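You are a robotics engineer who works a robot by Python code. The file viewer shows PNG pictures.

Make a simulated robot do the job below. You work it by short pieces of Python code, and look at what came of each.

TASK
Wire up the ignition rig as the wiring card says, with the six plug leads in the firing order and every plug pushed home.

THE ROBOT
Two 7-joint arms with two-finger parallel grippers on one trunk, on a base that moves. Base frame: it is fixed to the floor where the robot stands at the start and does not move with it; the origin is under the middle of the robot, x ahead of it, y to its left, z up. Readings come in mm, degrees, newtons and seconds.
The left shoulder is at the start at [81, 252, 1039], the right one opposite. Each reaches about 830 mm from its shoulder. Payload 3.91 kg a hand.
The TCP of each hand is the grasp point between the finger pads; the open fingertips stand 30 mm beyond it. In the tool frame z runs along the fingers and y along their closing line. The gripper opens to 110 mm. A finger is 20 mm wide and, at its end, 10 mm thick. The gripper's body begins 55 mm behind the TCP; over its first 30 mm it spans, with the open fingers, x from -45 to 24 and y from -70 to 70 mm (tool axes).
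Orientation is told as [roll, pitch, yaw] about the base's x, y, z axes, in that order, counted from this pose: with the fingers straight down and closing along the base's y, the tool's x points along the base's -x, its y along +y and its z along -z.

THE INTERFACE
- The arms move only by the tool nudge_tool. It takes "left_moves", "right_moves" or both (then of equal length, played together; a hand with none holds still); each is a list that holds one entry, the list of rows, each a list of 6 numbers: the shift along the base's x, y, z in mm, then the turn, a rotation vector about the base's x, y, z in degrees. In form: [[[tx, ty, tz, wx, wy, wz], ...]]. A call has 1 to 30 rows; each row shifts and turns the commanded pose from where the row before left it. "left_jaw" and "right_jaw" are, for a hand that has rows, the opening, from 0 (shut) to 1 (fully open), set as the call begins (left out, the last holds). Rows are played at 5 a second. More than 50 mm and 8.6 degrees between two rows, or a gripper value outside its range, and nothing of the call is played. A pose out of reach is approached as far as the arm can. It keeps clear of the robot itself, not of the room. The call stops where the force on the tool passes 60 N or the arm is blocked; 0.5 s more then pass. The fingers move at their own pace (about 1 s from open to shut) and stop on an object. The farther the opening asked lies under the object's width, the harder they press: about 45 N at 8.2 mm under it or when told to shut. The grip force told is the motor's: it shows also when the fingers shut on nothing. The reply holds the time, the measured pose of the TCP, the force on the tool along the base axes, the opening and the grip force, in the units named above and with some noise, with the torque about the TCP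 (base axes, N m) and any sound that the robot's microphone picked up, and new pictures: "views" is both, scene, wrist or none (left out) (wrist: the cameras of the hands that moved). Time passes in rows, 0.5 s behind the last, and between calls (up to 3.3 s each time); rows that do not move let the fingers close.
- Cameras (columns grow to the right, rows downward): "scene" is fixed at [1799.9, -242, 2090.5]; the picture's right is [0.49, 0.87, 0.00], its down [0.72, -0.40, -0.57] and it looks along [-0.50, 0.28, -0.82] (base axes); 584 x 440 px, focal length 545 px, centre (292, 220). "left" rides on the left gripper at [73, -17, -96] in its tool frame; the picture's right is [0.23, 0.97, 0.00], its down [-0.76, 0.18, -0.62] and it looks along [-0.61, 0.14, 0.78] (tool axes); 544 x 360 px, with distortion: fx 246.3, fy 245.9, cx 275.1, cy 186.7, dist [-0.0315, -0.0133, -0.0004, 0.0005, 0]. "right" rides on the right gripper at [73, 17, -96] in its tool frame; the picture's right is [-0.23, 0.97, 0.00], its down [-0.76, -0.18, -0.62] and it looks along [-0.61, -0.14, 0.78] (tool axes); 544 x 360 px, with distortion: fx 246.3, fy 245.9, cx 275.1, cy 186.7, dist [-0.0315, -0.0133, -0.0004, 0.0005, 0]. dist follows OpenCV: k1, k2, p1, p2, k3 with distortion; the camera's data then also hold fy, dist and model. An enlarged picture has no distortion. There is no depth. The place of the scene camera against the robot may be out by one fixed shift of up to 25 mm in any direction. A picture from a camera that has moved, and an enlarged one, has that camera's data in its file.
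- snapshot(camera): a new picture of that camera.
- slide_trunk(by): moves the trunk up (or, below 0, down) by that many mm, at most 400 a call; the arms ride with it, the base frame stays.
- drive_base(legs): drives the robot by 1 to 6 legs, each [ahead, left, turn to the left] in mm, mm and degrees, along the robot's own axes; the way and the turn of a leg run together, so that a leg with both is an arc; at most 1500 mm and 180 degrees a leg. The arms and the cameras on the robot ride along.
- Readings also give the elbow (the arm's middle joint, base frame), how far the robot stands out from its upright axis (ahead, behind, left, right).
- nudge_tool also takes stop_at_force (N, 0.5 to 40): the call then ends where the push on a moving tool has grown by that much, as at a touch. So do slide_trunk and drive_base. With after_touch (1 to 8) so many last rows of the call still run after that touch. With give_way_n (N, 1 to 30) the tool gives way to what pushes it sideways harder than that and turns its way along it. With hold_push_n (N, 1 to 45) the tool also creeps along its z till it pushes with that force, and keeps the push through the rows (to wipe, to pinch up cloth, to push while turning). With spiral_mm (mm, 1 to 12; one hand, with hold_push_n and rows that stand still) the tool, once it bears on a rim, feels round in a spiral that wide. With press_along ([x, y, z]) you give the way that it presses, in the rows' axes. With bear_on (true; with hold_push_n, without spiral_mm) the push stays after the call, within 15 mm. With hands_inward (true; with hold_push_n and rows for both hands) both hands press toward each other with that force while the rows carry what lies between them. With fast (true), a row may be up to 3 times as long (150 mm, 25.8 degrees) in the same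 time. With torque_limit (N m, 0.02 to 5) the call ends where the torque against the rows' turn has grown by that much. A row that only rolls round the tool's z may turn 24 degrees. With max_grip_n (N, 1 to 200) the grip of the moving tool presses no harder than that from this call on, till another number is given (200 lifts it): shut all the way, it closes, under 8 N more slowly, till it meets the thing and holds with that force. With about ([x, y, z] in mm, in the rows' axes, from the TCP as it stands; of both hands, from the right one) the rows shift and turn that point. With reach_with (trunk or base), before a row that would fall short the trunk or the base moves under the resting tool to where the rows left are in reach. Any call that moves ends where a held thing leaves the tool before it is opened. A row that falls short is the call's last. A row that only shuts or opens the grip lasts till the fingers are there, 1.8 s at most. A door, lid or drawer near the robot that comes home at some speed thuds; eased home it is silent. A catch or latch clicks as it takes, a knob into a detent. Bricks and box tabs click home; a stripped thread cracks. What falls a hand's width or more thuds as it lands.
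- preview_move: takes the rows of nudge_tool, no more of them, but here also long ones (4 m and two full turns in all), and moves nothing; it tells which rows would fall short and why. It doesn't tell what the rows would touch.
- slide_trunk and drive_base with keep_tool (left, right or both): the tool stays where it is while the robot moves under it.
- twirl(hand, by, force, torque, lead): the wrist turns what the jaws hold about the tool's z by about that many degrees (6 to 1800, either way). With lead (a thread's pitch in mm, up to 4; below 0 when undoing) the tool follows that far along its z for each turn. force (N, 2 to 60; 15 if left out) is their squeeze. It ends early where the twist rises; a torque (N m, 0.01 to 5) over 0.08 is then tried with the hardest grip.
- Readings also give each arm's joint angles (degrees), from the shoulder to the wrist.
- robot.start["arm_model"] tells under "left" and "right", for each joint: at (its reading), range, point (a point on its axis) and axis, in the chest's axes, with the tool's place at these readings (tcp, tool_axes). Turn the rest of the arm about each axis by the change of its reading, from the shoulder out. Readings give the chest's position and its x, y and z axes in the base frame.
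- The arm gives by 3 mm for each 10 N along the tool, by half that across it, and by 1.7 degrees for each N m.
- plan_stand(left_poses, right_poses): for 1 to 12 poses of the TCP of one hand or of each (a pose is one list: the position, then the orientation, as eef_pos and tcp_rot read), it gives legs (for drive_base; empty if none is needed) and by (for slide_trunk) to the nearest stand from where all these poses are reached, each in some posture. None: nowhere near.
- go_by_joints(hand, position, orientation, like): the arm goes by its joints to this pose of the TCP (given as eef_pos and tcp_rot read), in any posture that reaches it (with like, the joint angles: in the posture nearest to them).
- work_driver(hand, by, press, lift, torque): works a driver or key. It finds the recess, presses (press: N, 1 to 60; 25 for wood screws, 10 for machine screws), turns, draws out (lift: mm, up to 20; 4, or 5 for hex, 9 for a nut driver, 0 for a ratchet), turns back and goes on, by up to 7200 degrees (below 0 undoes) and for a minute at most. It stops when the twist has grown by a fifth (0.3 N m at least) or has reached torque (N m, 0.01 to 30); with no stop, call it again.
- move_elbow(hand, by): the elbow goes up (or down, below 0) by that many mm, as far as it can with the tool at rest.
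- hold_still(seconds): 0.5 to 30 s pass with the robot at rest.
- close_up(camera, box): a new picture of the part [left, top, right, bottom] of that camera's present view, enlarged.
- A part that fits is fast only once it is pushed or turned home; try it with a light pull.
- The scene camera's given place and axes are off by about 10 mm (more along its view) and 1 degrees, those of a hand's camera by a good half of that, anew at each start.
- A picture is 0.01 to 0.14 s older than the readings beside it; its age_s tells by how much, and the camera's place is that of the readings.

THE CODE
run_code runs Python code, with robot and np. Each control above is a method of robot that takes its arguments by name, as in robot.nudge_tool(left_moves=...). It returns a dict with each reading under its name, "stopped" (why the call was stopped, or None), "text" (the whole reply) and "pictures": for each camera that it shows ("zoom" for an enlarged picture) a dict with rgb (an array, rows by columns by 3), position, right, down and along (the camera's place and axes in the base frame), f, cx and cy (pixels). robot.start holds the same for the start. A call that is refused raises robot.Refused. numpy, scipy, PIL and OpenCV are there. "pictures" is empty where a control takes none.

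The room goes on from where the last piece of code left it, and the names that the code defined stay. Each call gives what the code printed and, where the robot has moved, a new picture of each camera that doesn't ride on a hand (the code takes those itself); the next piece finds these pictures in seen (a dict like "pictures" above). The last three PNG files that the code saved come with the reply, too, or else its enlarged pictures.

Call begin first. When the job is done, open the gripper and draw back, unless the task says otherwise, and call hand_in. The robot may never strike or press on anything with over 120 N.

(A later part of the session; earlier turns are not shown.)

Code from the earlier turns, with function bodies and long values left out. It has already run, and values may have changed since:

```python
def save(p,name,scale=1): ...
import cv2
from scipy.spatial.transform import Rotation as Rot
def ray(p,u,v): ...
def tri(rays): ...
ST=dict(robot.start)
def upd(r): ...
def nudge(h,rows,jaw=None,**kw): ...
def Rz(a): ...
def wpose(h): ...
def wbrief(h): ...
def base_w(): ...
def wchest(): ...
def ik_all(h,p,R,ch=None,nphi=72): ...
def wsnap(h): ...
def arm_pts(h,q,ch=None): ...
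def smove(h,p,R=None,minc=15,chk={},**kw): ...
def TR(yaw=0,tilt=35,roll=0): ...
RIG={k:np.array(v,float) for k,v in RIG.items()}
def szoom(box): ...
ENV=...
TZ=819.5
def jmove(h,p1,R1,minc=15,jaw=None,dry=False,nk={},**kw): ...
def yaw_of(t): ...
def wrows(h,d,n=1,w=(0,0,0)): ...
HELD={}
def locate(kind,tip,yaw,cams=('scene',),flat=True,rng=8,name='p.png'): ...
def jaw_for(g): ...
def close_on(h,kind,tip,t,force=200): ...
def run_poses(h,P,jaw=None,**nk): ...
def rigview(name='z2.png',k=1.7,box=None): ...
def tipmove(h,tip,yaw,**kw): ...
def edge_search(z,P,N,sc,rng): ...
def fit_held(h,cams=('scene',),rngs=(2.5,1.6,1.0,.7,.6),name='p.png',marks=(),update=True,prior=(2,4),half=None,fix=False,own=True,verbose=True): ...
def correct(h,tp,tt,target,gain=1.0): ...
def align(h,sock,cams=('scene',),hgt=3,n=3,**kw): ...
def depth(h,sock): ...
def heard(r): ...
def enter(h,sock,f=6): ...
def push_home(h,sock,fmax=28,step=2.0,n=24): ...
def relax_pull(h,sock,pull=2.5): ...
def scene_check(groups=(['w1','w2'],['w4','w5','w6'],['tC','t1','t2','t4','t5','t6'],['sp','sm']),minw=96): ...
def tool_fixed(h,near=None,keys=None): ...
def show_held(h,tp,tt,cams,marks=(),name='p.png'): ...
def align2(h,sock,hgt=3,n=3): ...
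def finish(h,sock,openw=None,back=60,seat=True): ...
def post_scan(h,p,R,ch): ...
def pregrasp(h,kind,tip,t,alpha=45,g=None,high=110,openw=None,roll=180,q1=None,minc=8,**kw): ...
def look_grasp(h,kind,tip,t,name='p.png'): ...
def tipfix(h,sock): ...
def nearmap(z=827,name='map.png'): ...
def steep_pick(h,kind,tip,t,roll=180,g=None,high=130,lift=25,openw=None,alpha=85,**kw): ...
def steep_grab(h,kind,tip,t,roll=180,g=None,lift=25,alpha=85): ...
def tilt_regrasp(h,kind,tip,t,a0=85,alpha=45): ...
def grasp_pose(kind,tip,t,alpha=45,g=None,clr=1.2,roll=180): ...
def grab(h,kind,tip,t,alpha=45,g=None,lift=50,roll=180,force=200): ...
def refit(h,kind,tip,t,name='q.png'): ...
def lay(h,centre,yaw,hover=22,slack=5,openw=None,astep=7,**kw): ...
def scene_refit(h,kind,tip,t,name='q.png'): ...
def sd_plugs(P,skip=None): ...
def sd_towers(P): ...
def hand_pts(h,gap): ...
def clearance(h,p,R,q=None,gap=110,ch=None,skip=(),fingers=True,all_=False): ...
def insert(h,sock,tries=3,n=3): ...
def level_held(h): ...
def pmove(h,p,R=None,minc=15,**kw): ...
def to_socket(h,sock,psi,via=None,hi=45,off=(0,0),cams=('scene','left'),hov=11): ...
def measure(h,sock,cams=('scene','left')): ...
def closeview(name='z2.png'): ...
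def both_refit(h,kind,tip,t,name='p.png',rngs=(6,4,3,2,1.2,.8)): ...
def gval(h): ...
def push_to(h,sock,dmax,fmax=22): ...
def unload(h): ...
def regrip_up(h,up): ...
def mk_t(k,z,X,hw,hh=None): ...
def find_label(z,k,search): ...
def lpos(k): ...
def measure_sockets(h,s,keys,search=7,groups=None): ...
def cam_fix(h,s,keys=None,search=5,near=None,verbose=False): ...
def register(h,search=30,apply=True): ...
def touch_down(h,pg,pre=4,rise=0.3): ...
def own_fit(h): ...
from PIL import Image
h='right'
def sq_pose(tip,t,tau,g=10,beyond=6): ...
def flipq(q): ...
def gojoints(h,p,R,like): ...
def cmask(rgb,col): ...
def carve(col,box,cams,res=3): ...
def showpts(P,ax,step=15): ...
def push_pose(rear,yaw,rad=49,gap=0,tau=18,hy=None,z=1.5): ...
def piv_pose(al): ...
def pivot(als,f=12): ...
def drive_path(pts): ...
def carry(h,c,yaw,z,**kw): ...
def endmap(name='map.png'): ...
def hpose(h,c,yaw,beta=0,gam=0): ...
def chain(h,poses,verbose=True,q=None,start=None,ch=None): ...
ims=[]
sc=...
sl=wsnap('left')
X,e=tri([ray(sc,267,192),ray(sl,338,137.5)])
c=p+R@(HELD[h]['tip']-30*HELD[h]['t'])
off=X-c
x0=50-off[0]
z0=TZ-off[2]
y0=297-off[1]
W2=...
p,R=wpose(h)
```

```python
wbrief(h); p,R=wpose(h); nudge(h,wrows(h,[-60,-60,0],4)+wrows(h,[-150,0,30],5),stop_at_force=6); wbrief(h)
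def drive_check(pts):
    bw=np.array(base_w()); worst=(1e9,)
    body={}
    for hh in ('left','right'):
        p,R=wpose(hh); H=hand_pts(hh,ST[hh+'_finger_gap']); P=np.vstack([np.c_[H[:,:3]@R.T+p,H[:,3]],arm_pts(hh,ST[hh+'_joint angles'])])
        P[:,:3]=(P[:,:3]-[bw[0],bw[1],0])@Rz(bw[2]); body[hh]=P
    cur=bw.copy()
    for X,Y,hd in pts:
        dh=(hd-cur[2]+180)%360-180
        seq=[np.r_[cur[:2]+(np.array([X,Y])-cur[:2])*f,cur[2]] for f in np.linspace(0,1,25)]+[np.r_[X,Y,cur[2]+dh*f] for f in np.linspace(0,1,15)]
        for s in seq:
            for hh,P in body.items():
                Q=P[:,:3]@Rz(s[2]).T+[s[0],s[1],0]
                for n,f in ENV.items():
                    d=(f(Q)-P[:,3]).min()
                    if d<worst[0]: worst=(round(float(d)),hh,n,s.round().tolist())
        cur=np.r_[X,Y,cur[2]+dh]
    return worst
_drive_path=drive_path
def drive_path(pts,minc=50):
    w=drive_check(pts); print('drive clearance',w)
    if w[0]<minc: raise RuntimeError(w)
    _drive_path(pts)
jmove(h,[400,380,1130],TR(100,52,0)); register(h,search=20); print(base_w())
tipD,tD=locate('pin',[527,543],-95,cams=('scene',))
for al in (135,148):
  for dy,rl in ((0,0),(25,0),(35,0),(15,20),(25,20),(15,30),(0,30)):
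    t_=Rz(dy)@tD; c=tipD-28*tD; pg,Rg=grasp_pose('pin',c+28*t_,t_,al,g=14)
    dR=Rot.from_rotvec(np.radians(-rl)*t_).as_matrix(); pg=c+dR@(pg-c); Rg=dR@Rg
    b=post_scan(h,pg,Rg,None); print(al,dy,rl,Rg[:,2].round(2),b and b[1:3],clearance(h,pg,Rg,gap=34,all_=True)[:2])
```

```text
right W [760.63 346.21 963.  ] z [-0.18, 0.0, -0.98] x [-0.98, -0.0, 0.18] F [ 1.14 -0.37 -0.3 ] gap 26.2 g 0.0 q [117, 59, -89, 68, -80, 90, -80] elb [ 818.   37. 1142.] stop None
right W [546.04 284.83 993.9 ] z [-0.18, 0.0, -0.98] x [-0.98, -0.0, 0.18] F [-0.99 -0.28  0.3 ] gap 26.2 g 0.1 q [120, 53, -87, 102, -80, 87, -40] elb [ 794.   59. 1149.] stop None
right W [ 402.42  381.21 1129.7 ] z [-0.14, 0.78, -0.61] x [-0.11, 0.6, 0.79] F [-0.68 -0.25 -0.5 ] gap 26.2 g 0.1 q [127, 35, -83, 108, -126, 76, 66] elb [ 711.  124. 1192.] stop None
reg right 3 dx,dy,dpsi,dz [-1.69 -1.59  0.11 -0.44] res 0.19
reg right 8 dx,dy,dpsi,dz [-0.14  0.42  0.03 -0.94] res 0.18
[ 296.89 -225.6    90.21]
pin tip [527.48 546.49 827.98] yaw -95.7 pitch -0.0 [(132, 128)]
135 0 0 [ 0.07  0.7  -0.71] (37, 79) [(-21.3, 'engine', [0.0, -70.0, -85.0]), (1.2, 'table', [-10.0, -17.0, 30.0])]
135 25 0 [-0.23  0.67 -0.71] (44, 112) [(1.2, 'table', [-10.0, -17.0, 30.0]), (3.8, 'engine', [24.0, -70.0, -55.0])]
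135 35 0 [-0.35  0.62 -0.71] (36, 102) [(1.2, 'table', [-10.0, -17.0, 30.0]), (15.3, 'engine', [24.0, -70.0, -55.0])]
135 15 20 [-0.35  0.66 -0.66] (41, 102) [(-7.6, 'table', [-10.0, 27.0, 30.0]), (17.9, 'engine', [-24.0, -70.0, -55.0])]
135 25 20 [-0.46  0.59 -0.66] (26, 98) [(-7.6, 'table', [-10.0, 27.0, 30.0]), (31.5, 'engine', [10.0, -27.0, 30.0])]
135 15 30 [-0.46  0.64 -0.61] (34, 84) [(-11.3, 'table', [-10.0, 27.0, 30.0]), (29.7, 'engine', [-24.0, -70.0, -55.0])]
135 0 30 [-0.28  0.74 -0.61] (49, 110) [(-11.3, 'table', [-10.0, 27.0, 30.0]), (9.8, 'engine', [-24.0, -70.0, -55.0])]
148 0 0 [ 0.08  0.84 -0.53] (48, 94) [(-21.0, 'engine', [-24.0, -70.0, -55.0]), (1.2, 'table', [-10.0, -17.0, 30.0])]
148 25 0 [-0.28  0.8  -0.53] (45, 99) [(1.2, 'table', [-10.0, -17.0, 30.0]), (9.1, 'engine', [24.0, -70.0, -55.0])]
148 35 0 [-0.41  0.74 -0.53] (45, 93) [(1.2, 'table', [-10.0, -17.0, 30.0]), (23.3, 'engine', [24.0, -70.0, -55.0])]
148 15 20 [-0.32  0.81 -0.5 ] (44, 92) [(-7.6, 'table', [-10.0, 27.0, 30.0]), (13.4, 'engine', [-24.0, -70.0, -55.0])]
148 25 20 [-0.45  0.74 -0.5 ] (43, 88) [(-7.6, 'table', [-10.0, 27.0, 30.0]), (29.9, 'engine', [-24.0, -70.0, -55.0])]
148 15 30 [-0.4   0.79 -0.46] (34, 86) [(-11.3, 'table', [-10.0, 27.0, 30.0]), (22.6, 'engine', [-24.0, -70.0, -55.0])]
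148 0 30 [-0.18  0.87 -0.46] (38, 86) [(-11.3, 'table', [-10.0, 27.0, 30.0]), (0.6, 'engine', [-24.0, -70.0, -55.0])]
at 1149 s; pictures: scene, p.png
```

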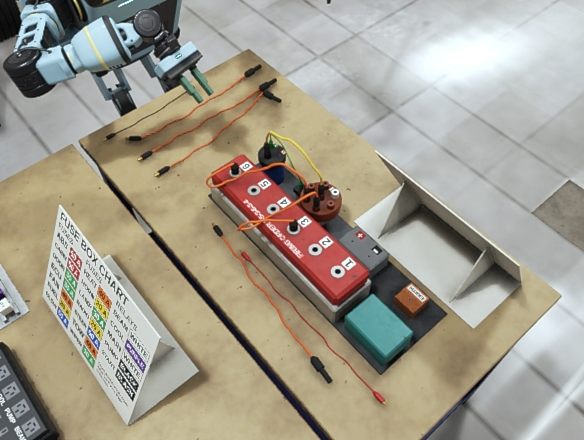

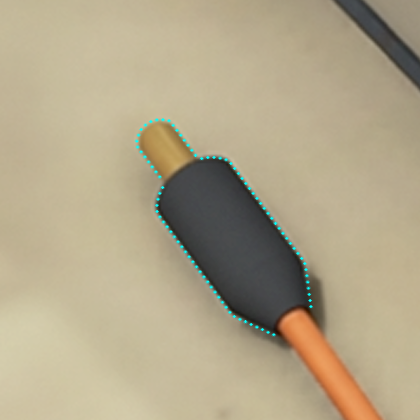

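```python
t_=Rz(32)@tD; c=tipD-30*tD; pg,Rg=grasp_pose('pin',c+30*t_,t_,145,g=22)
print(clearance(h,pg,Rg,gap=48,all_=True),post_scan(h,pg,Rg,None))
pa=pg+np.array([30,-90,70]); 
jmove(h,pa+[-20,0,60],Rg,jaw=jaw_for(48),gap=48)
smove(h,pg+[10,-25,24],Rg,minc=8,step=20); smove(h,pg+[0,0,22],Rg,minc=8,step=10); robot.hold_still(seconds=.5)
tp,tt=both_refit(h,'pin',tipD,tD); save(wsnap(h),'r.png',2)
```

```text
[(1.2, 'table', [-10.0, -24.0, 30.0]), (14.9, 'engine', [24.0, -70.0, -55.0]), (56.6, 'towers', [24.0, -70.0, -55.0])] (102, 43, 102, [104, 27, -104, 45, -60, 15, -28])
right W [547.8  472.12 975.8 ] z [-0.36, 0.73, -0.58] x [-0.26, 0.51, 0.82] F [-0.37  0.19 -0.2 ] gap 48.2 g 0.0 q [109, 50, -87, 88, -113, 34, 22] elb [ 783.   74. 1104.] stop None
right W [545.74 535.55 870.6 ] z [-0.36, 0.74, -0.57] x [-0.25, 0.51, 0.82] F [ 0.77  0.64 -0.5 ] gap 48.2 g 0.1 q [99, 36, -87, 61, -98, 22, -1] elb [ 717.  111. 1055.] stop None
right W [539.38 561.35 868.2 ] z [-0.36, 0.74, -0.58] x [-0.25, 0.52, 0.82] F [-0.1   0.02  0.  ] gap 48.2 g 0.1 q [98, 29, -83, 48, -88, 24, -15] elb [ 682.  129. 1047.] stop None
refit [527.75 546.57 828.  ] yaw -93.0 moved [0.26 0.08 0.02] [(113, 55), (142, 38)] body centre in tool [-21.5   -0.36  36.96]
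at 1154 s; pictures: scene, p.png, r.png
```

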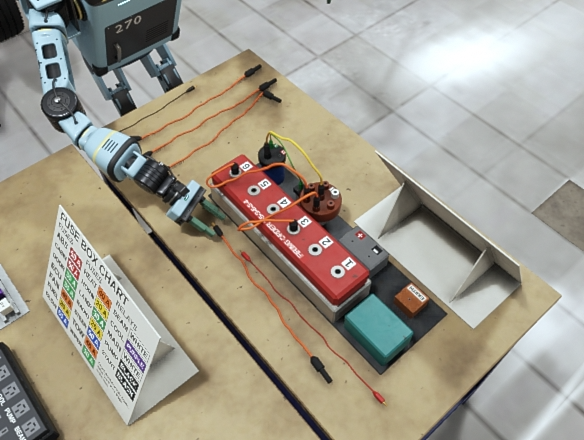

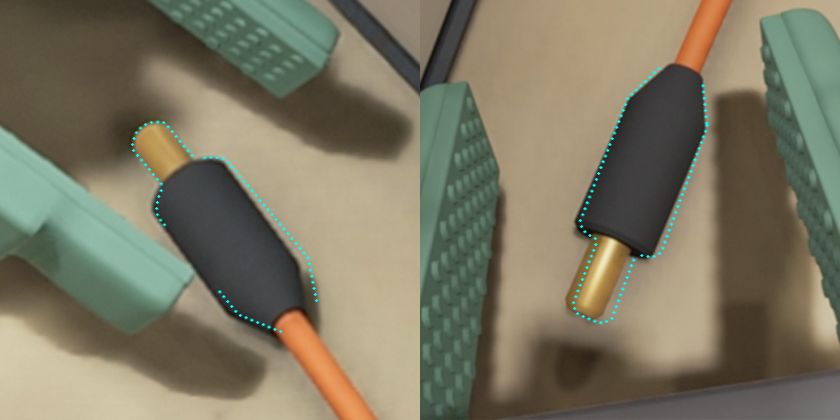

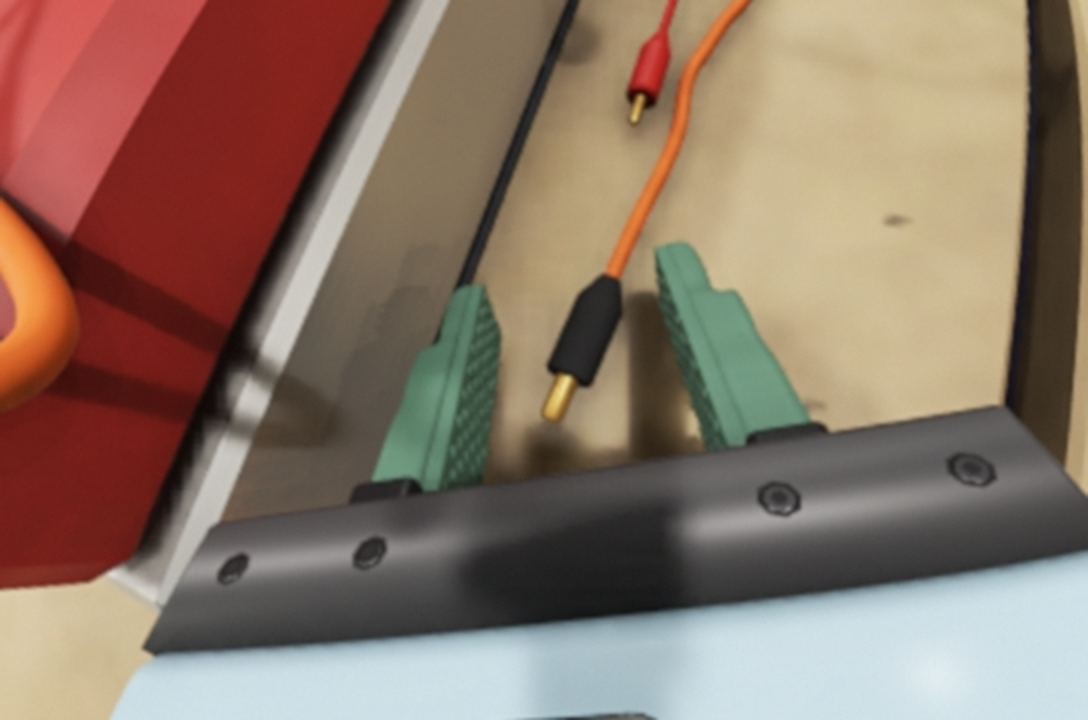

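```python
print(touch_down(h,pg)); close_on(h,'pin',c+30*t_,t_)
nudge(h,wrows(h,[5,-10,15],3)+[[0]*6]); print(ST['right_finger_gap'])
carry(h,(548,480),-75,15,step=15); carry(h,(555,400),-88,15,step=15)
tipD,tD=lay(h,(555,385),-90,openw=28)
p,R=wpose(h); pmove(h,p+[0,-15,90],minc=0)
tipD,tD=locate('pin',tipD[:2],yaw_of(tD),cams=('scene',)); endmap()
```

```text
touch True [ 1.82 -0.81 -1.6 ] F [ 0.69 -0.99  0.9 ]
True
closed gap 15.3 g 45.3 [-20.5    0.    -0.15] [-0.57  0.   -0.82]
15.3
right W [553.87 461.41 858.1 ] z [-0.21, 0.79, -0.58] x [-0.15, 0.56, 0.82] F [-0.54  0.33 -0.9 ] gap 15.3 g 45.4 q [89, 46, -79, 87, -147, 34, 49] elb [ 769.   65. 1028.] stop None
Traceback (most recent call last):
  File "code183", line 3, in <module>
    carry(h,(548,480),-75,15,step=15); carry(h,(555,400),-88,15,step=15)
                                       ~~~~~^^^^^^^^^^^^^^^^^^^^^^^^^^^^
  File "code157", line 3, in carry
    p1,R1=pose_for_held(h,tip2,t2); kw.setdefault('step',25); kw.setdefault('astep',6); kw.setdefault('minc',8); return smove(h,p1,R1,**kw)
                                                                                                                        ~~~~~^^^^^^^^^^^^^^
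  File "code24", line 61, in smove
    if not c['ok'] or c['clear'][0]<minc: raise RuntimeError(('check',h,p,c))
                                          ^^^^^^^^^^^^^^^^^^^^^^^^^^^^^^^^^^^
RuntimeError: ('check', 'right', array([555.63, 381.88, 859.71]), {'ok': np.False_, 'clear': (13.6, 'table', [-10.0, 18.0, 30.0]), 'margin': 1.3, 'jump': 172, 'q': array([ 130.,   41., -141.,  108.,   10.,  -48.,  -61.])})
at 1162 s; pictures: scene
```

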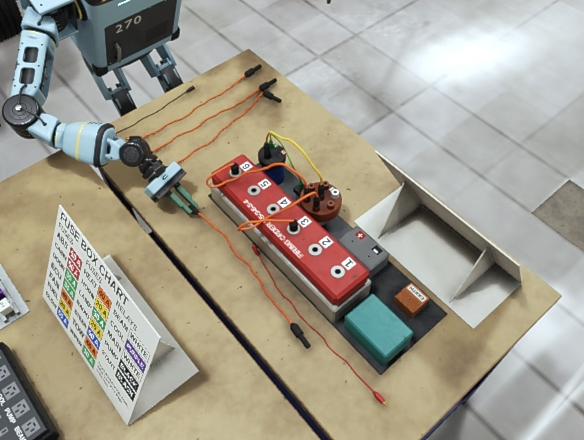

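```python
carry(h,(555,415),-55,15,step=15)
tipD,tD=lay(h,(555,405),-55,openw=28)
p,R=wpose(h); pmove(h,p+[0,-5,90],minc=0)
tipD,tD=locate('pin',tipD[:2],yaw_of(tD),cams=('scene',)); endmap()
```

```text
right W [565.22 400.27 861.3 ] z [-0.47, 0.67, -0.57] x [-0.33, 0.47, 0.82] F [ 0.34 -0.29 -0.9 ] gap 15.3 g 45.0 q [100, 58, -96, 94, -115, 16, 15] elb [ 814.   29. 1080.] stop None
right W [564.97 390.25 867.1 ] z [-0.47, 0.67, -0.57] x [-0.33, 0.47, 0.82] F [-0.29 -0.34 -0.2 ] gap 15.3 g 44.8 q [99, 60, -95, 98, -117, 17, 18] elb [ 820.   22. 1078.] stop None
touch True [-2.14 -0.61  1.79] F [-0.19  0.05  0.4 ]
refit [568.39 382.04 828.  ] -56.8 [(135, 38)]
right W [564.74 386.3  937.7 ] z [-0.47, 0.67, -0.57] x [-0.33, 0.47, 0.82] F [-0.42  0.82 -1.  ] gap 28.3 g 0.0 q [107, 63, -93, 104, -110, 25, 15] elb [ 829.   13. 1108.] stop None
pin tip [561.87 377.01 827.99] yaw -68.8 pitch -0.0 [(136, 131)]
at 1170 s; pictures: scene, q.png, p.png, map.png
```

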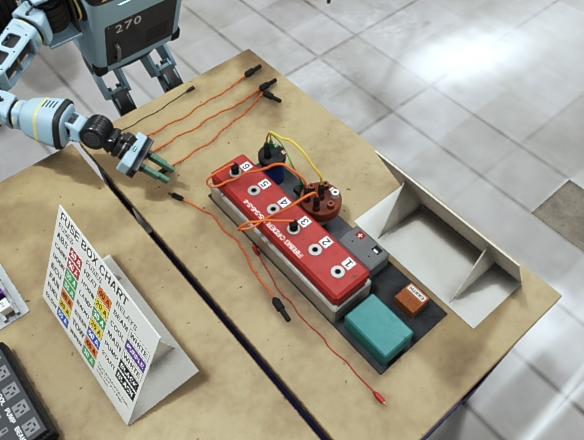

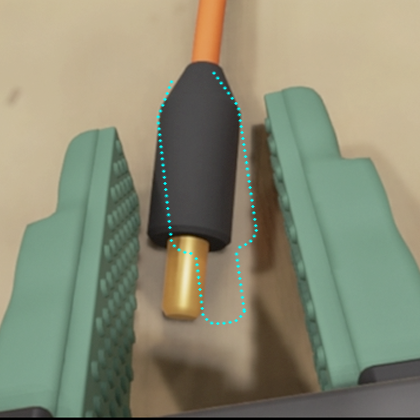

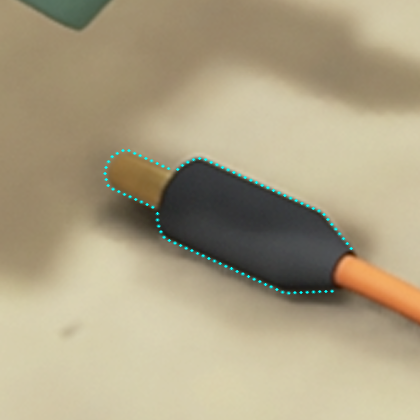

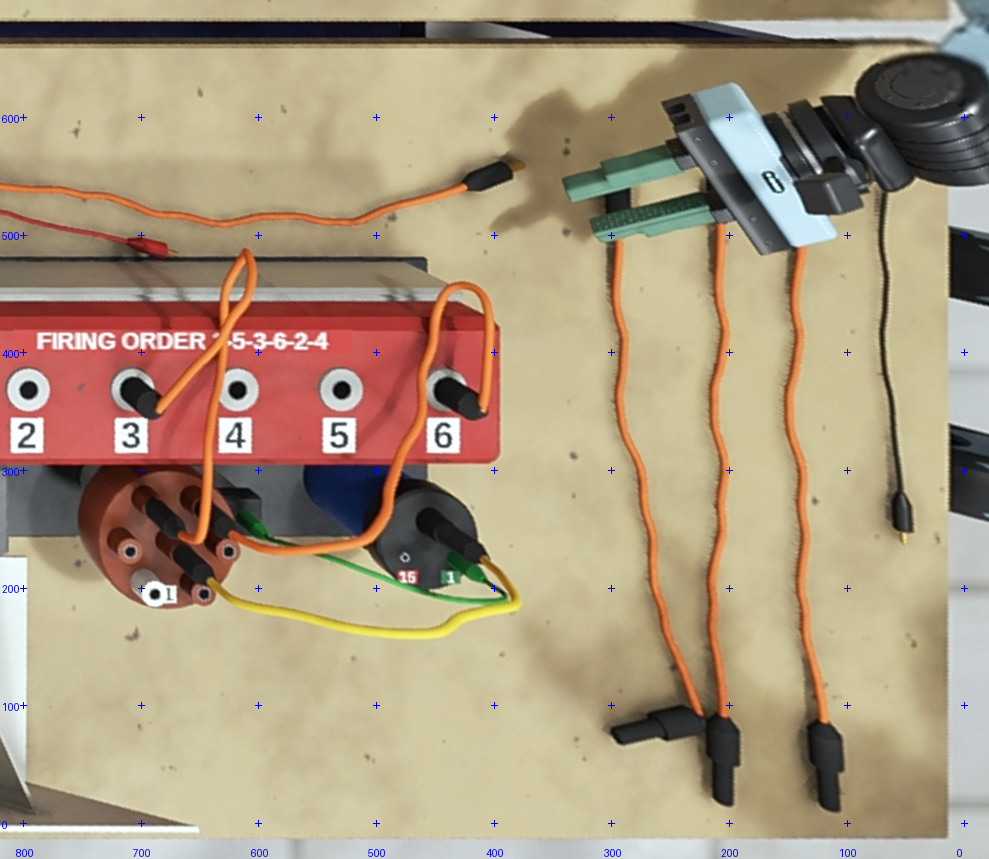

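```python
tipD,tD=pregrasp(h,'pin',tipD,tD,alpha=100,g=14,high=100,roll=180,q1=[120,42,-100,80,-90,70,20])
grab(h,'pin',tipD,tD,alpha=100,g=14,roll=180,lift=15)
for w in [((560,340,900),-80,0),((560,300,1050),-80,18),((560,300,1230),-60,42),((550,340,1365),-15,62)]: pmove(h,*hpose(h,*w),minc=8,step=16,astep=4)
robot.hold_still(seconds=2)
print(drive_check([(80,-245,90)]))
```

```text
grasp clearance (56.5, 'engine', [73.0, 17.0, -96.0])
right W [553.53 400.4  950.9 ] z [-0.07, 0.16, -0.98] x [-0.35, 0.92, 0.18] F [-0.05  0.22  0.  ] gap 30.4 g 0.2 q [121, 40, -97, 79, -89, 76, 19] elb [ 737.  112. 1156.] stop None
right W [553.57 398.03 873.6 ] z [-0.07, 0.16, -0.98] x [-0.36, 0.92, 0.18] F [ 0.66 -0.67  0.1 ] gap 30.4 g 0.1 q [114, 39, -99, 78, -93, 69, 19] elb [ 732.  114. 1121.] stop None
lateral -0.4 dz -3.3 dyaw 0.4 [(155, 155)]
touch True [-0.3   0.87 -0.28] F [-0.59  0.96  0.4 ]
closed gap 15.2 g 45.0 [-29.61   0.    19.  ] [-0.99  0.   -0.17]
gap 15.2
right W [562.06 334.8  925.  ] z [-0.03, 0.17, -0.98] x [-0.17, 0.97, 0.18] F [0.19 0.37 0.  ] gap 15.1 g 44.8 q [119, 49, -98, 98, -96, 76, 40] elb [ 780.   81. 1142.] stop None
right W [ 560.5  288.9 1069.9] z [-0.03, 0.46, -0.89] x [-0.17, 0.87, 0.46] F [-0.9   0.53 -0.3 ] gap 15.1 g 44.9 q [132, 59, -91, 119, -100, 82, 51] elb [ 817.   29. 1198.] stop None
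right W [ 562.64  283.24 1245.9 ] z [-0.08, 0.77, -0.63] x [-0.49, 0.52, 0.7] F [ 1.41 -0.13 -1.1 ] gap 15.1 g 44.8 q [148, 60, -83, 119, -100, 83, 29] elb [ 825.    1. 1239.] stop None
right W [ 550.92  319.27 1374.1 ] z [-0.16, 0.89, -0.43] x [-0.95, -0.03, 0.31] F [-0.59  0.55  0.1 ] gap 15.1 g 45.2 q [152, 53, -77, 103, -103, 77, -26] elb [ 795.   18. 1273.] stop None
(295, 'left', 'table', [297.0, -226.0, 90.0])
at 1192 s; pictures: scene, p.png
```

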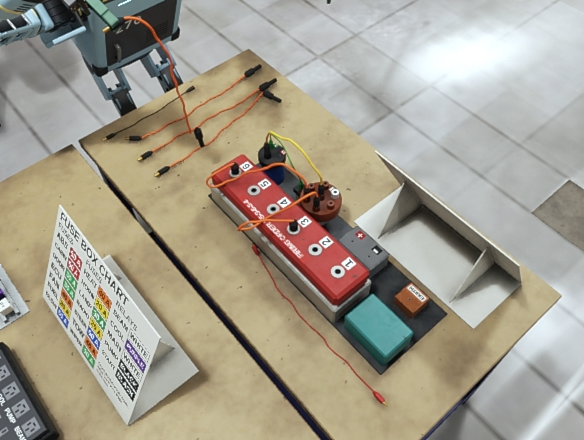

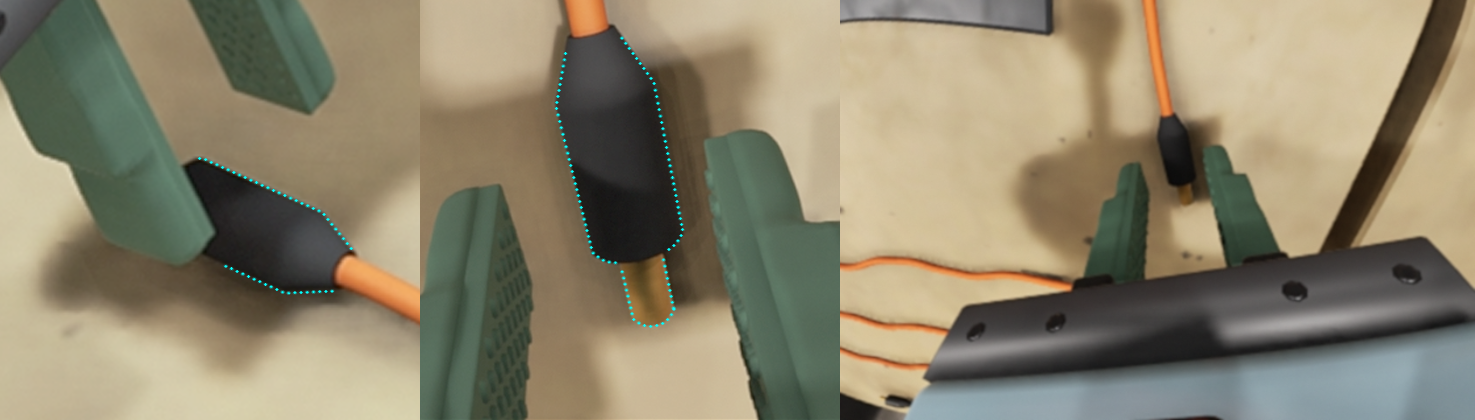

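```python
drive_path([(110,-232,90)]); robot.hold_still(seconds=2)
for w in [((280,380,1362),0,68),((138,382,1345),0,70)]: pmove(h,*hpose(h,*w),minc=8,step=12,astep=3)
robot.hold_still(seconds=5)
W2=[((138,382,1305),0,68),((198,382,1279),0,64),((320,382,1222),0,55),((400,382,1150),0,45),((475,382,1030),0,28),((528,380,900),0,8)]
if chain(h,[hpose(h,*w) for w in W2],verbose=False):
    for w in W2: pmove(h,*hpose(h,*w),minc=8,step=14,astep=5)
endmap()
```

```text
drive clearance (295, 'left', 'table', [297.0, -226.0, 90.0])
base [ 202.74 -229.23   90.51] stop stopped in leg 1: the robot was blocked (the scanner: something stands in the base's way); the commanded pose is now the measured one []
Traceback (most recent call last):
  File "code186", line 1, in <module>
    drive_path([(110,-232,90)]); robot.hold_still(seconds=2)
    ~~~~~~~~~~^^^^^^^^^^^^^^^^^
  File "code181", line 24, in drive_path
    _drive_path(pts)
    ~~~~~~~~~~~^^^^^
  File "code153", line 10, in drive_path
    if r['stopped']: raise RuntimeError(r['stopped'])
                     ^^^^^^^^^^^^^^^^^^^^^^^^^^^^^^^^
RuntimeError: stopped in leg 1: the robot was blocked (the scanner: something stands in the base's way); the commanded pose is now the measured one
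at 1201 s; pictures: scene
```

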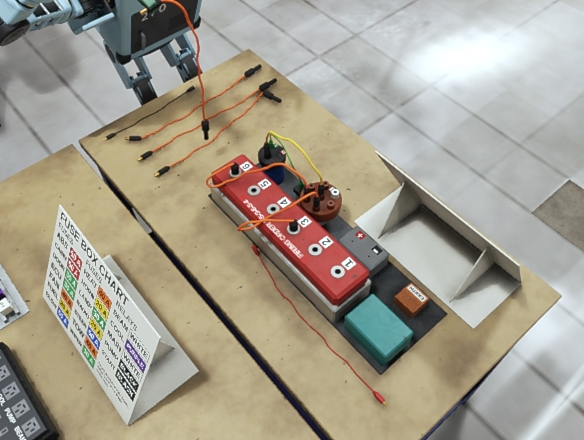

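```python
drive_path([(203,-280,90),(100,-280,90)]); robot.hold_still(seconds=2)
for w in [((280,380,1362),0,68),((138,382,1345),0,70)]: pmove(h,*hpose(h,*w),minc=8,step=12,astep=3)
robot.hold_still(seconds=5)
W2=[((138,382,1305),0,68),((198,382,1279),0,64),((320,382,1222),0,55),((400,382,1150),0,45),((475,382,1030),0,28),((525,380,900),0,8)]
ok=chain(h,[hpose(h,*w) for w in W2+[((535,378,850),0,0)]])
if ok:
    for w in W2: pmove(h,*hpose(h,*w),minc=8,step=14,astep=5)
endmap()
```

```text
drive clearance (318, 'right', 'table', [203.0, -229.0, 91.0])
base [ 206.43 -277.32   89.81] stop None []
base [  97.95 -281.11   89.71] stop None []
right W [ 284.3   356.71 1371.3 ] z [-0.17, 0.91, -0.37] x [-0.99, -0.15, 0.07] F [-0.31 -0.85 -0.3 ] gap 15.1 g 45.1 q [147, 37, -81, 87, -113, 68, -40] elb [ 532.   22. 1287.] stop None
right W [ 141.54  361.35 1353.1 ] z [-0.17, 0.92, -0.34] x [-0.98, -0.16, 0.06] F [ 1.26  0.11 -0.2 ] gap 15.1 g 44.8 q [147, 19, -84, 81, -122, 69, -27] elb [ 432.   61. 1306.] stop None
[ 142.  360. 1314.] {'ok': np.True_, 'clear': (333.2, 'table', 'arm'), 'margin': 22.9, 'jump': 3, 'q': [146.0, 20.0, -87.0, 86.0, -122.0, 68.0, -22.0]}
[ 202.  361. 1289.] {'ok': np.True_, 'clear': (323.6, 'plugs', [-10.0, -20.0, 30.0]), 'margin': 25.8, 'jump': 3, 'q': [140.0, 29.0, -82.0, 92.0, -121.0, 71.0, -28.0]}
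[ 324.  363. 1235.] {'ok': np.True_, 'clear': (261.1, 'plugs', [-10.0, -20.0, 30.0]), 'margin': 32.3, 'jump': 3, 'q': [132.0, 45.0, -76.0, 95.0, -112.0, 71.0, -42.0]}
[ 404.  365. 1167.] {'ok': np.True_, 'clear': (206.7, 'plugs', [-10.0, -10.0, 30.0]), 'margin': 33.8, 'jump': 3, 'q': [136.0, 53.0, -90.0, 92.0, -98.0, 64.0, -52.0]}
[ 479.  371. 1051.] {'ok': np.True_, 'clear': (114.3, 'engine', [-10.0, 20.0, 30.0]), 'margin': 34.2, 'jump': 3, 'q': [132.0, 54.0, -101.0, 78.0, -84.0, 64.0, -68.0]}
[529. 377. 923.] {'ok': np.True_, 'clear': (70.0, 'table', [-10.0, -20.0, 30.0]), 'margin': 39.8, 'jump': 7, 'q': [119.0, 42.0, -103.0, 48.0, -72.0, 74.0, -88.0]}
[539. 378. 873.] {'ok': np.True_, 'clear': (22.7, 'table', [-10.0, -10.0, 30.0]), 'margin': 14.5, 'jump': 17, 'q': [111.0, 27.0, -105.0, 17.0, -65.0, 83.0, -103.0]}
right W [ 143.28  362.16 1311.7 ] z [-0.16, 0.92, -0.36] x [-0.99, -0.15, 0.06] F [ 0.68 -0.58 -0.9 ] gap 15.1 g 45.3 q [145, 20, -86, 86, -124, 69, -22] elb [ 442.   64. 1293.] stop None
right W [ 201.72  358.43 1291.2 ] z [-0.17, 0.88, -0.43] x [-0.99, -0.15, 0.07] F [ 0.19  0.37 -0.5 ] gap 15.1 g 45.1 q [143, 29, -85, 92, -119, 69, -27] elb [ 492.   53. 1273.] stop None
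right W [ 324.93  364.45 1235.  ] z [-0.17, 0.81, -0.57] x [-0.98, -0.14, 0.1] F [-0.1   0.02 -0.3 ] gap 15.1 g 44.4 q [138, 46, -85, 95, -108, 66, -40] elb [ 568.   14. 1235.] stop None
right W [ 404.81  365.23 1166.1 ] z [-0.17, 0.7, -0.7] x [-0.99, -0.12, 0.12] F [-0.2   0.46  0.5 ] gap 15.1 g 44.7 q [132, 53, -86, 92, -100, 66, -52] elb [ 602.  -11. 1206.] stop None
right W [ 476.35  369.77 1050.2 ] z [-0.17, 0.46, -0.87] x [-0.99, -0.08, 0.15] F [ 0.05  0.19 -0.5 ] gap 15.1 g 45.1 q [124, 54, -89, 79, -89, 69, -68] elb [ 606.   -6. 1171.] stop None
right W [528.82 375.89 923.6 ] z [-0.16, 0.14, -0.98] x [-0.99, -0.02, 0.16] F [0.33 0.54 0.2 ] gap 15.1 g 45.1 q [113, 43, -90, 48, -81, 78, -87] elb [ 560.   47. 1124.] stop None
at 1239 s; pictures: scene, map.png
```

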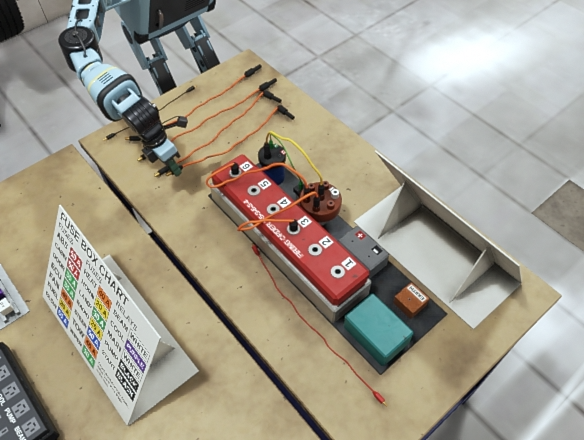

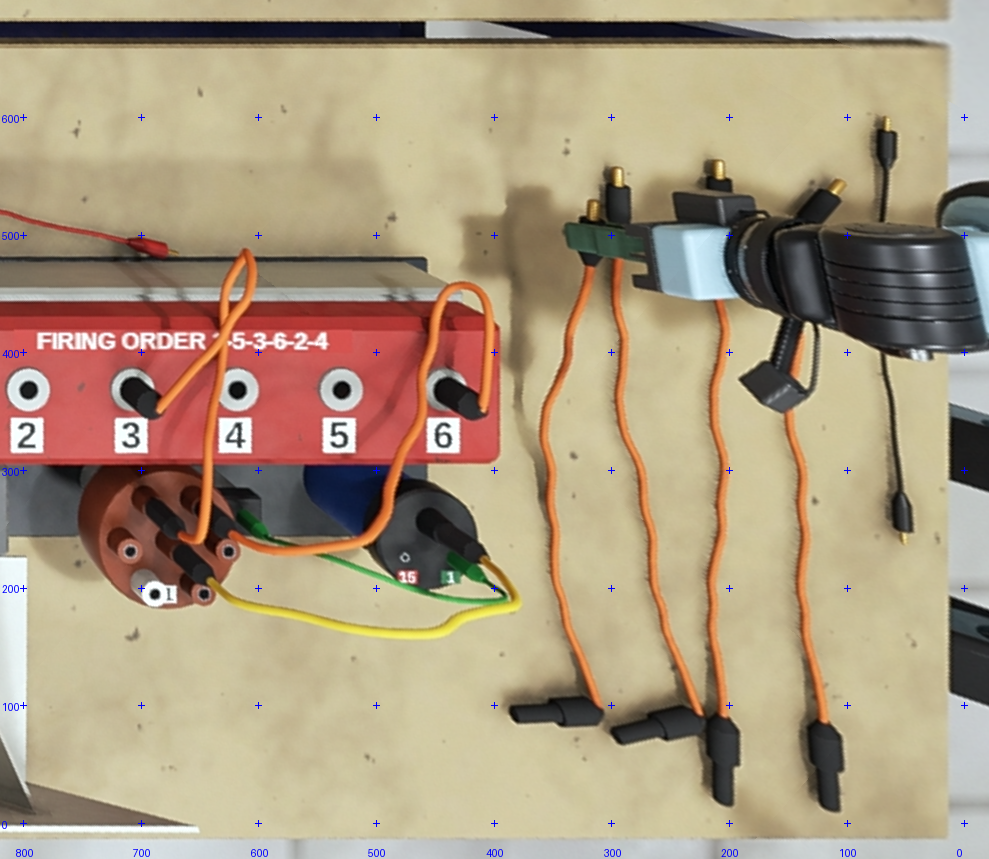

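```python
lay(h,(524,372),3,openw=26)
p,R=wpose(h); pmove(h,p+[-30,-20,100],minc=0)
jmove(h,[340,170,1130],TR(105,40,0),jaw=jaw_for(30))
jmove('left',[-150,150,1180],TR(75,45,0))
drive_path([(100,-350,90),(-350,-350,0),(-350,560,0),(-236,560,0)])
wbrief('right'); wbrief('left')
```

```text
right W [531.48 371.55 876.4 ] z [-0.18, -0.01, -0.98] x [-0.98, -0.04, 0.18] F [ 0.34 -0.29  0.8 ] gap 15.1 g 45.3 q [110, 32, -94, 27, -76, 84, -99] elb [ 506.   76. 1103.] stop None
touch True [-1.78  1.84  0.24] F [0.07 0.29 0.3 ]
refit [550.02 374.72 827.99] 2.3 [(153, 150)]
right W [495.17 351.78 953.6 ] z [-0.18, -0.01, -0.98] x [-0.98, -0.04, 0.18] F [ 0.7   0.35 -0.4 ] gap 25.9 g 0.0 q [118, 42, -93, 52, -78, 88, -83] elb [ 552.   47. 1143.] stop None
right W [ 342.4   171.96 1127.6 ] z [-0.17, 0.62, -0.77] x [-0.2, 0.74, 0.64] F [ 0.05 -0.22 -0.9 ] gap 30.1 g 0.0 q [141, 66, -86, 133, -98, 78, 55] elb [ 646.  -71. 1202.] stop None
left W [-149.25  151.91 1180.7 ] z [0.18, 0.68, -0.71] x [0.19, 0.68, 0.71] F [-0.07  0.12  0.6 ] gap 109.8 g 0.1 q [117, 63, -47, 135, 82, -95, -127] elb [-436.  -46. 1152.] stop None
drive clearance (40, 'left', 'card', [-307.0, 560.0, 0.0])
Traceback (most recent call last):
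  File "code188", line 5, in <module>
    drive_path([(100,-350,90),(-350,-350,0),(-350,560,0),(-236,560,0)])
    ~~~~~~~~~~^^^^^^^^^^^^^^^^^^^^^^^^^^^^^^^^^^^^^^^^^^^^^^^^^^^^^^^^^
  File "code181", line 23, in drive_path
    if w[0]<minc: raise RuntimeError(w)
                  ^^^^^^^^^^^^^^^^^^^^^
RuntimeError: (40, 'left', 'card', [-307.0, 560.0, 0.0])
at 1258 s; pictures: scene, q.png
```

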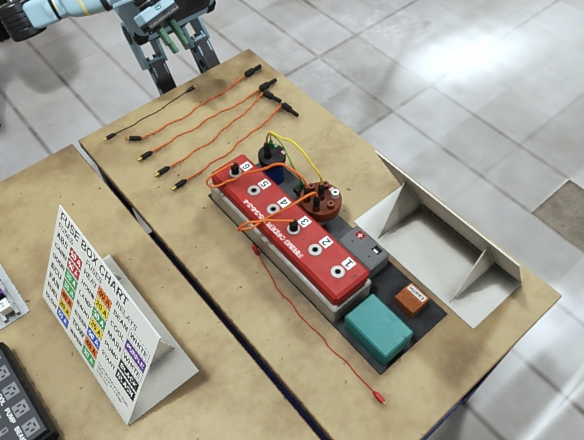

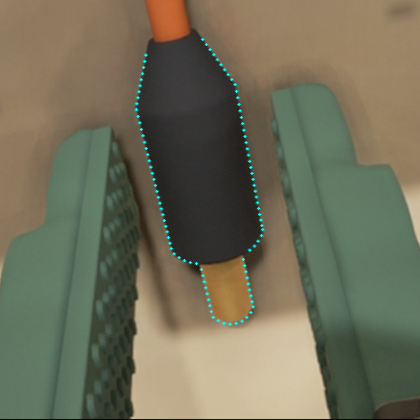

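```python
r=upd(robot.slide_trunk(by=90)); print(r['stopped'],wchest()[0]); wbrief('right'); wbrief('left')
drive_path([(100,-350,90),(-350,-350,0),(-350,600,0),(-240,600,0)])
jmove(h,[230,420,1150],TR(18,38,0),jaw=0.8); register(h); print(base_w()); wbrief('left'); save(wsnap('left'),'l.png',2); endmap()
```

```text
None [  99.18 -278.53 1243.2 ]
right W [ 340.97  171.58 1216.3 ] z [-0.17, 0.62, -0.77] x [-0.21, 0.74, 0.64] F [ 0.46 -0.21  0.2 ] gap 30.1 g 0.1 q [94, 58, -54, 127, -107, 90, 48] elb [ 622.  -64. 1226.] stop None
left W [-149.58  151.79 1270.  ] z [0.19, 0.68, -0.71] x [0.18, 0.68, 0.71] F [-0.37  0.6  -0.1 ] gap 109.8 g 0.2 q [94, 58, -43, 130, 75, -95, -132] elb [-423.  -62. 1227.] stop None
drive clearance (128, 'left', 'card', [-318.0, 600.0, 0.0])
base [ 104.48 -349.01   89.81] stop None []
base [-355.67 -349.67    1.21] stop None []
base [-356.69  595.86    0.81] stop None []
base [-241.87  600.4     0.21] stop None []
right W [ 229.6   418.48 1151.1 ] z [0.58, 0.18, -0.79] x [0.75, 0.24, 0.61] F [0.17 0.27 0.  ] gap 87.9 g 0.0 q [89, 50, -61, 126, -118, 88, 52] elb [  15.  112. 1194.] stop None
reg right 7 dx,dy,dpsi,dz [-5.75 -0.95  0.68  0.48] res 0.11
reg right 12 dx,dy,dpsi,dz [0.13 0.07 0.01 0.34] res 0.24
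[-238.07  608.71   -0.48]
left W [ 198.1   854.75 1269.8 ] z [0.68, -0.19, -0.71] x [0.68, -0.18, 0.71] F [ 0.51 -0.44  0.1 ] gap 109.8 g 0.0 q [94, 58, -43, 130, 75, -95, -132] elb [ -13. 1131. 1228.] stop None
at 1282 s; pictures: scene, l.png, map.png
```

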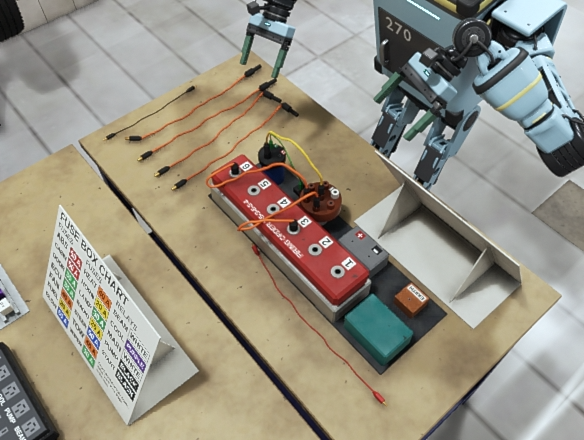

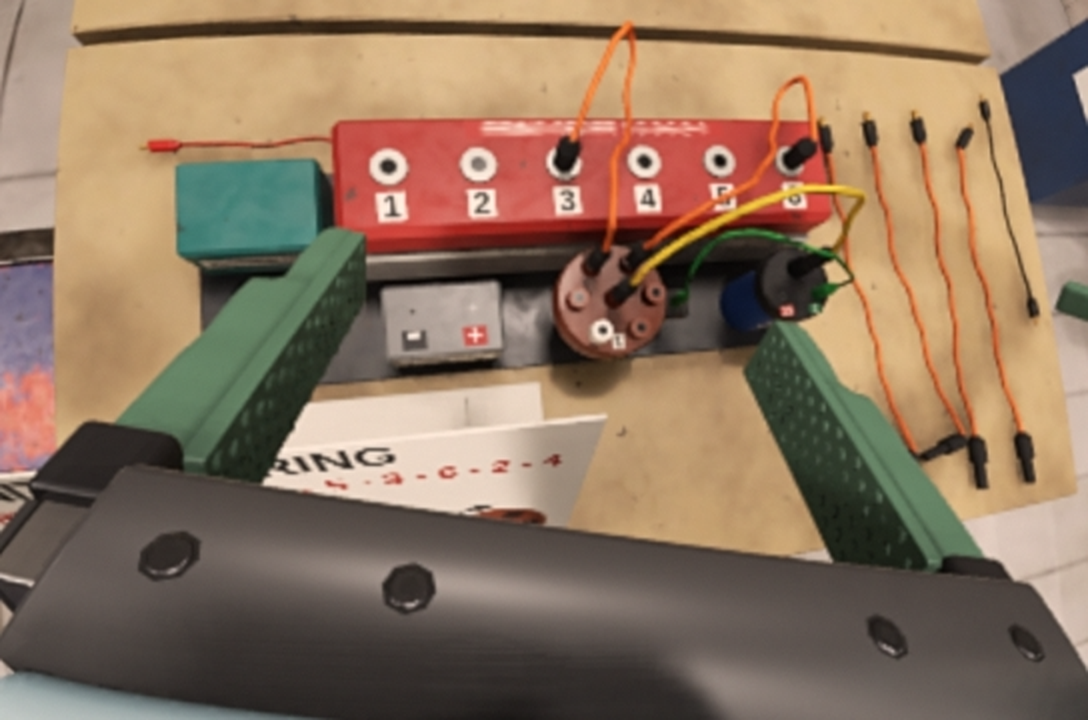

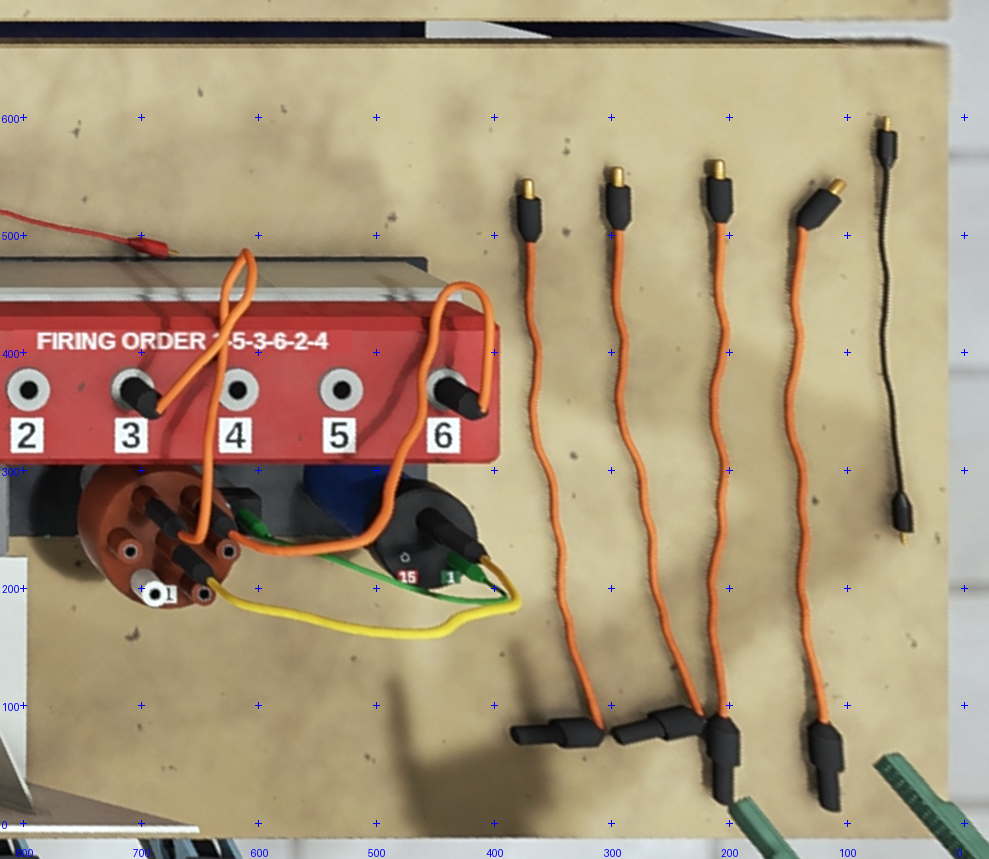

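```python
smove(h,[240,560,1200],TR(18,38,0))
CAB={}
def map_cables(cols=('yellow','green','orange'),cams=('scene','left','right')):
    for col in cols: CAB[col]=carve(col,((200,600),(470,960),(925,1180)),cams,res=3)
    im=np.full((2*420+2*270,2*520,3),255,np.uint8); C={'yellow':(200,170,0),'green':(0,150,0),'orange':(255,110,0),'red':(200,0,0)}
    for col,P in CAB.items():
        for x,y,z in P:
            cv2.circle(im,(int((980-y)*2),int((610-x)*2)),2,C[col],-1); cv2.circle(im,(int((980-y)*2),int(840+(1180-z)*2)),2,C[col],-1)
    for k,v in RIG.items(): cv2.putText(im,k,(int((980-v[1])*2),int((610-v[0])*2)),0,.5,(0,0,0)); cv2.circle(im,(int((980-v[1])*2),int((610-v[0])*2)),3,(0,0,0),-1)
    for z in range(950,1180,50): cv2.line(im,(0,840+(1180-z)*2),(1040,840+(1180-z)*2),(200,200,200)); cv2.putText(im,str(z),(0,840+(1180-z)*2),0,.5,(0,0,0))
    Image.fromarray(im).save('cab.png')
map_cables()
tipD,tD=locate('pin',[549,373],2,cams=('scene',))
pg,Rg=grasp_pose('pin',tipD,tD,45,g=11); print(post_scan(h,pg,Rg,None),clearance(h,pg,Rg,gap=30,all_=True))
```

```text
right W [ 241.18  559.09 1198.  ] z [0.59, 0.19, -0.79] x [0.75, 0.24, 0.62] F [ 0.48 -0.53 -0.2 ] gap 87.9 g 0.0 q [99, 24, -65, 114, -120, 97, 62] elb [  99.  240. 1228.] stop None
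pin tip [548.77 373.15 828.01] yaw 2.0 pitch 0.0 [(144, 135)]
(64, 26, 94, [81, 12, -97, 28, -117, 24, -145]) [(1.2, 'table', [10.0, -15.0, 30.0]), (37.5, 'engine', [-24.0, 70.0, -55.0]), (75.4, 'towers', [0.0, 70.0, -100.0])]
at 1283 s; pictures: scene, cab.png, p.png
```

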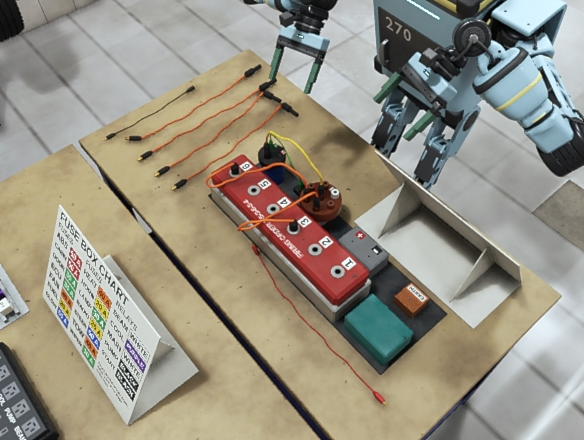

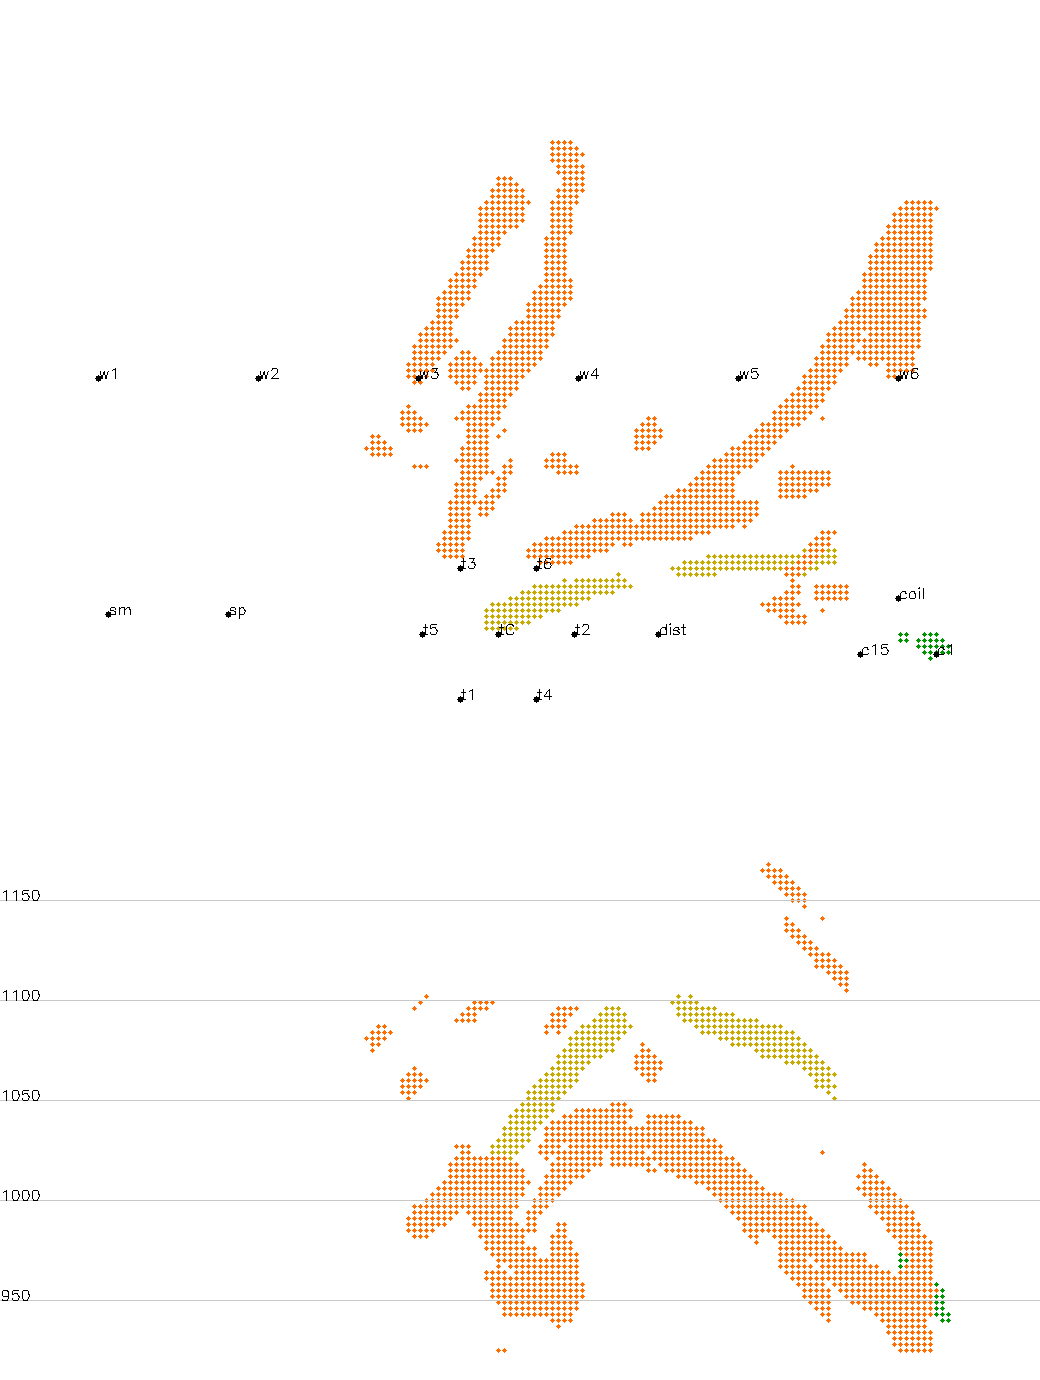

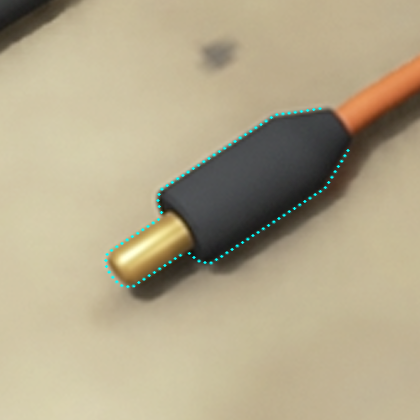

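```python
jmove(h,[250,300,1150],TR(10,45,0),jaw=jaw_for(30))
Q,E,m=ik_all(h,np.array([320,300,1100.]),Rg,nphi=90); i=np.argmin(np.linalg.norm(Q-np.array([90,45,-75,100,65,-65,40]),axis=1)); print(Q[i].round(),m[i])
gojoints(h,[320,300,1100],Rg,Q[i])
tipD,tD=pregrasp(h,'pin',tipD,tD,high=100)
tp,tt=both_refit(h,'pin',tipD,tD,name='q.png')
```

```text
right W [ 249.74  301.54 1151.6 ] z [0.7, 0.12, -0.71] x [0.7, 0.12, 0.71] F [0.15 0.58 0.  ] gap 30.4 g 0.1 q [82, 69, -56, 126, -119, 73, 45] elb [ -81.   54. 1202.] stop None
[ 86.  60. -69. 113.  50. -69.  52.] 31.428317828170975
Traceback (most recent call last):
  File "code191", line 3, in <module>
    gojoints(h,[320,300,1100],Rg,Q[i])
    ~~~~~~~~^^^^^^^^^^^^^^^^^^^^^^^^^^
  File "code123", line 4, in gojoints
    r=upd(robot.go_by_joints(hand=h,position=[float(x) for x in w2b(np.array(p,float))],orientation=[float(x) for x in R2rpy(WR()@R)],like=[float(x) for x in like])); wbrief(h); return r
          ~~~~~~~~~~~~~~~~~~^^^^^^^^^^^^^^^^^^^^^^^^^^^^^^^^^^^^^^^^^^^^^^^^^^^^^^^^^^^^^^^^^^^^^^^^^^^^^^^^^^^^^^^^^^^^^^^^^^^^^^^^^^^^^^^^^^^^^^^^^^^^^^^^^^^^^^^^
Refused: it found no way there; nothing moved
at 1286 s; pictures: scene
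```

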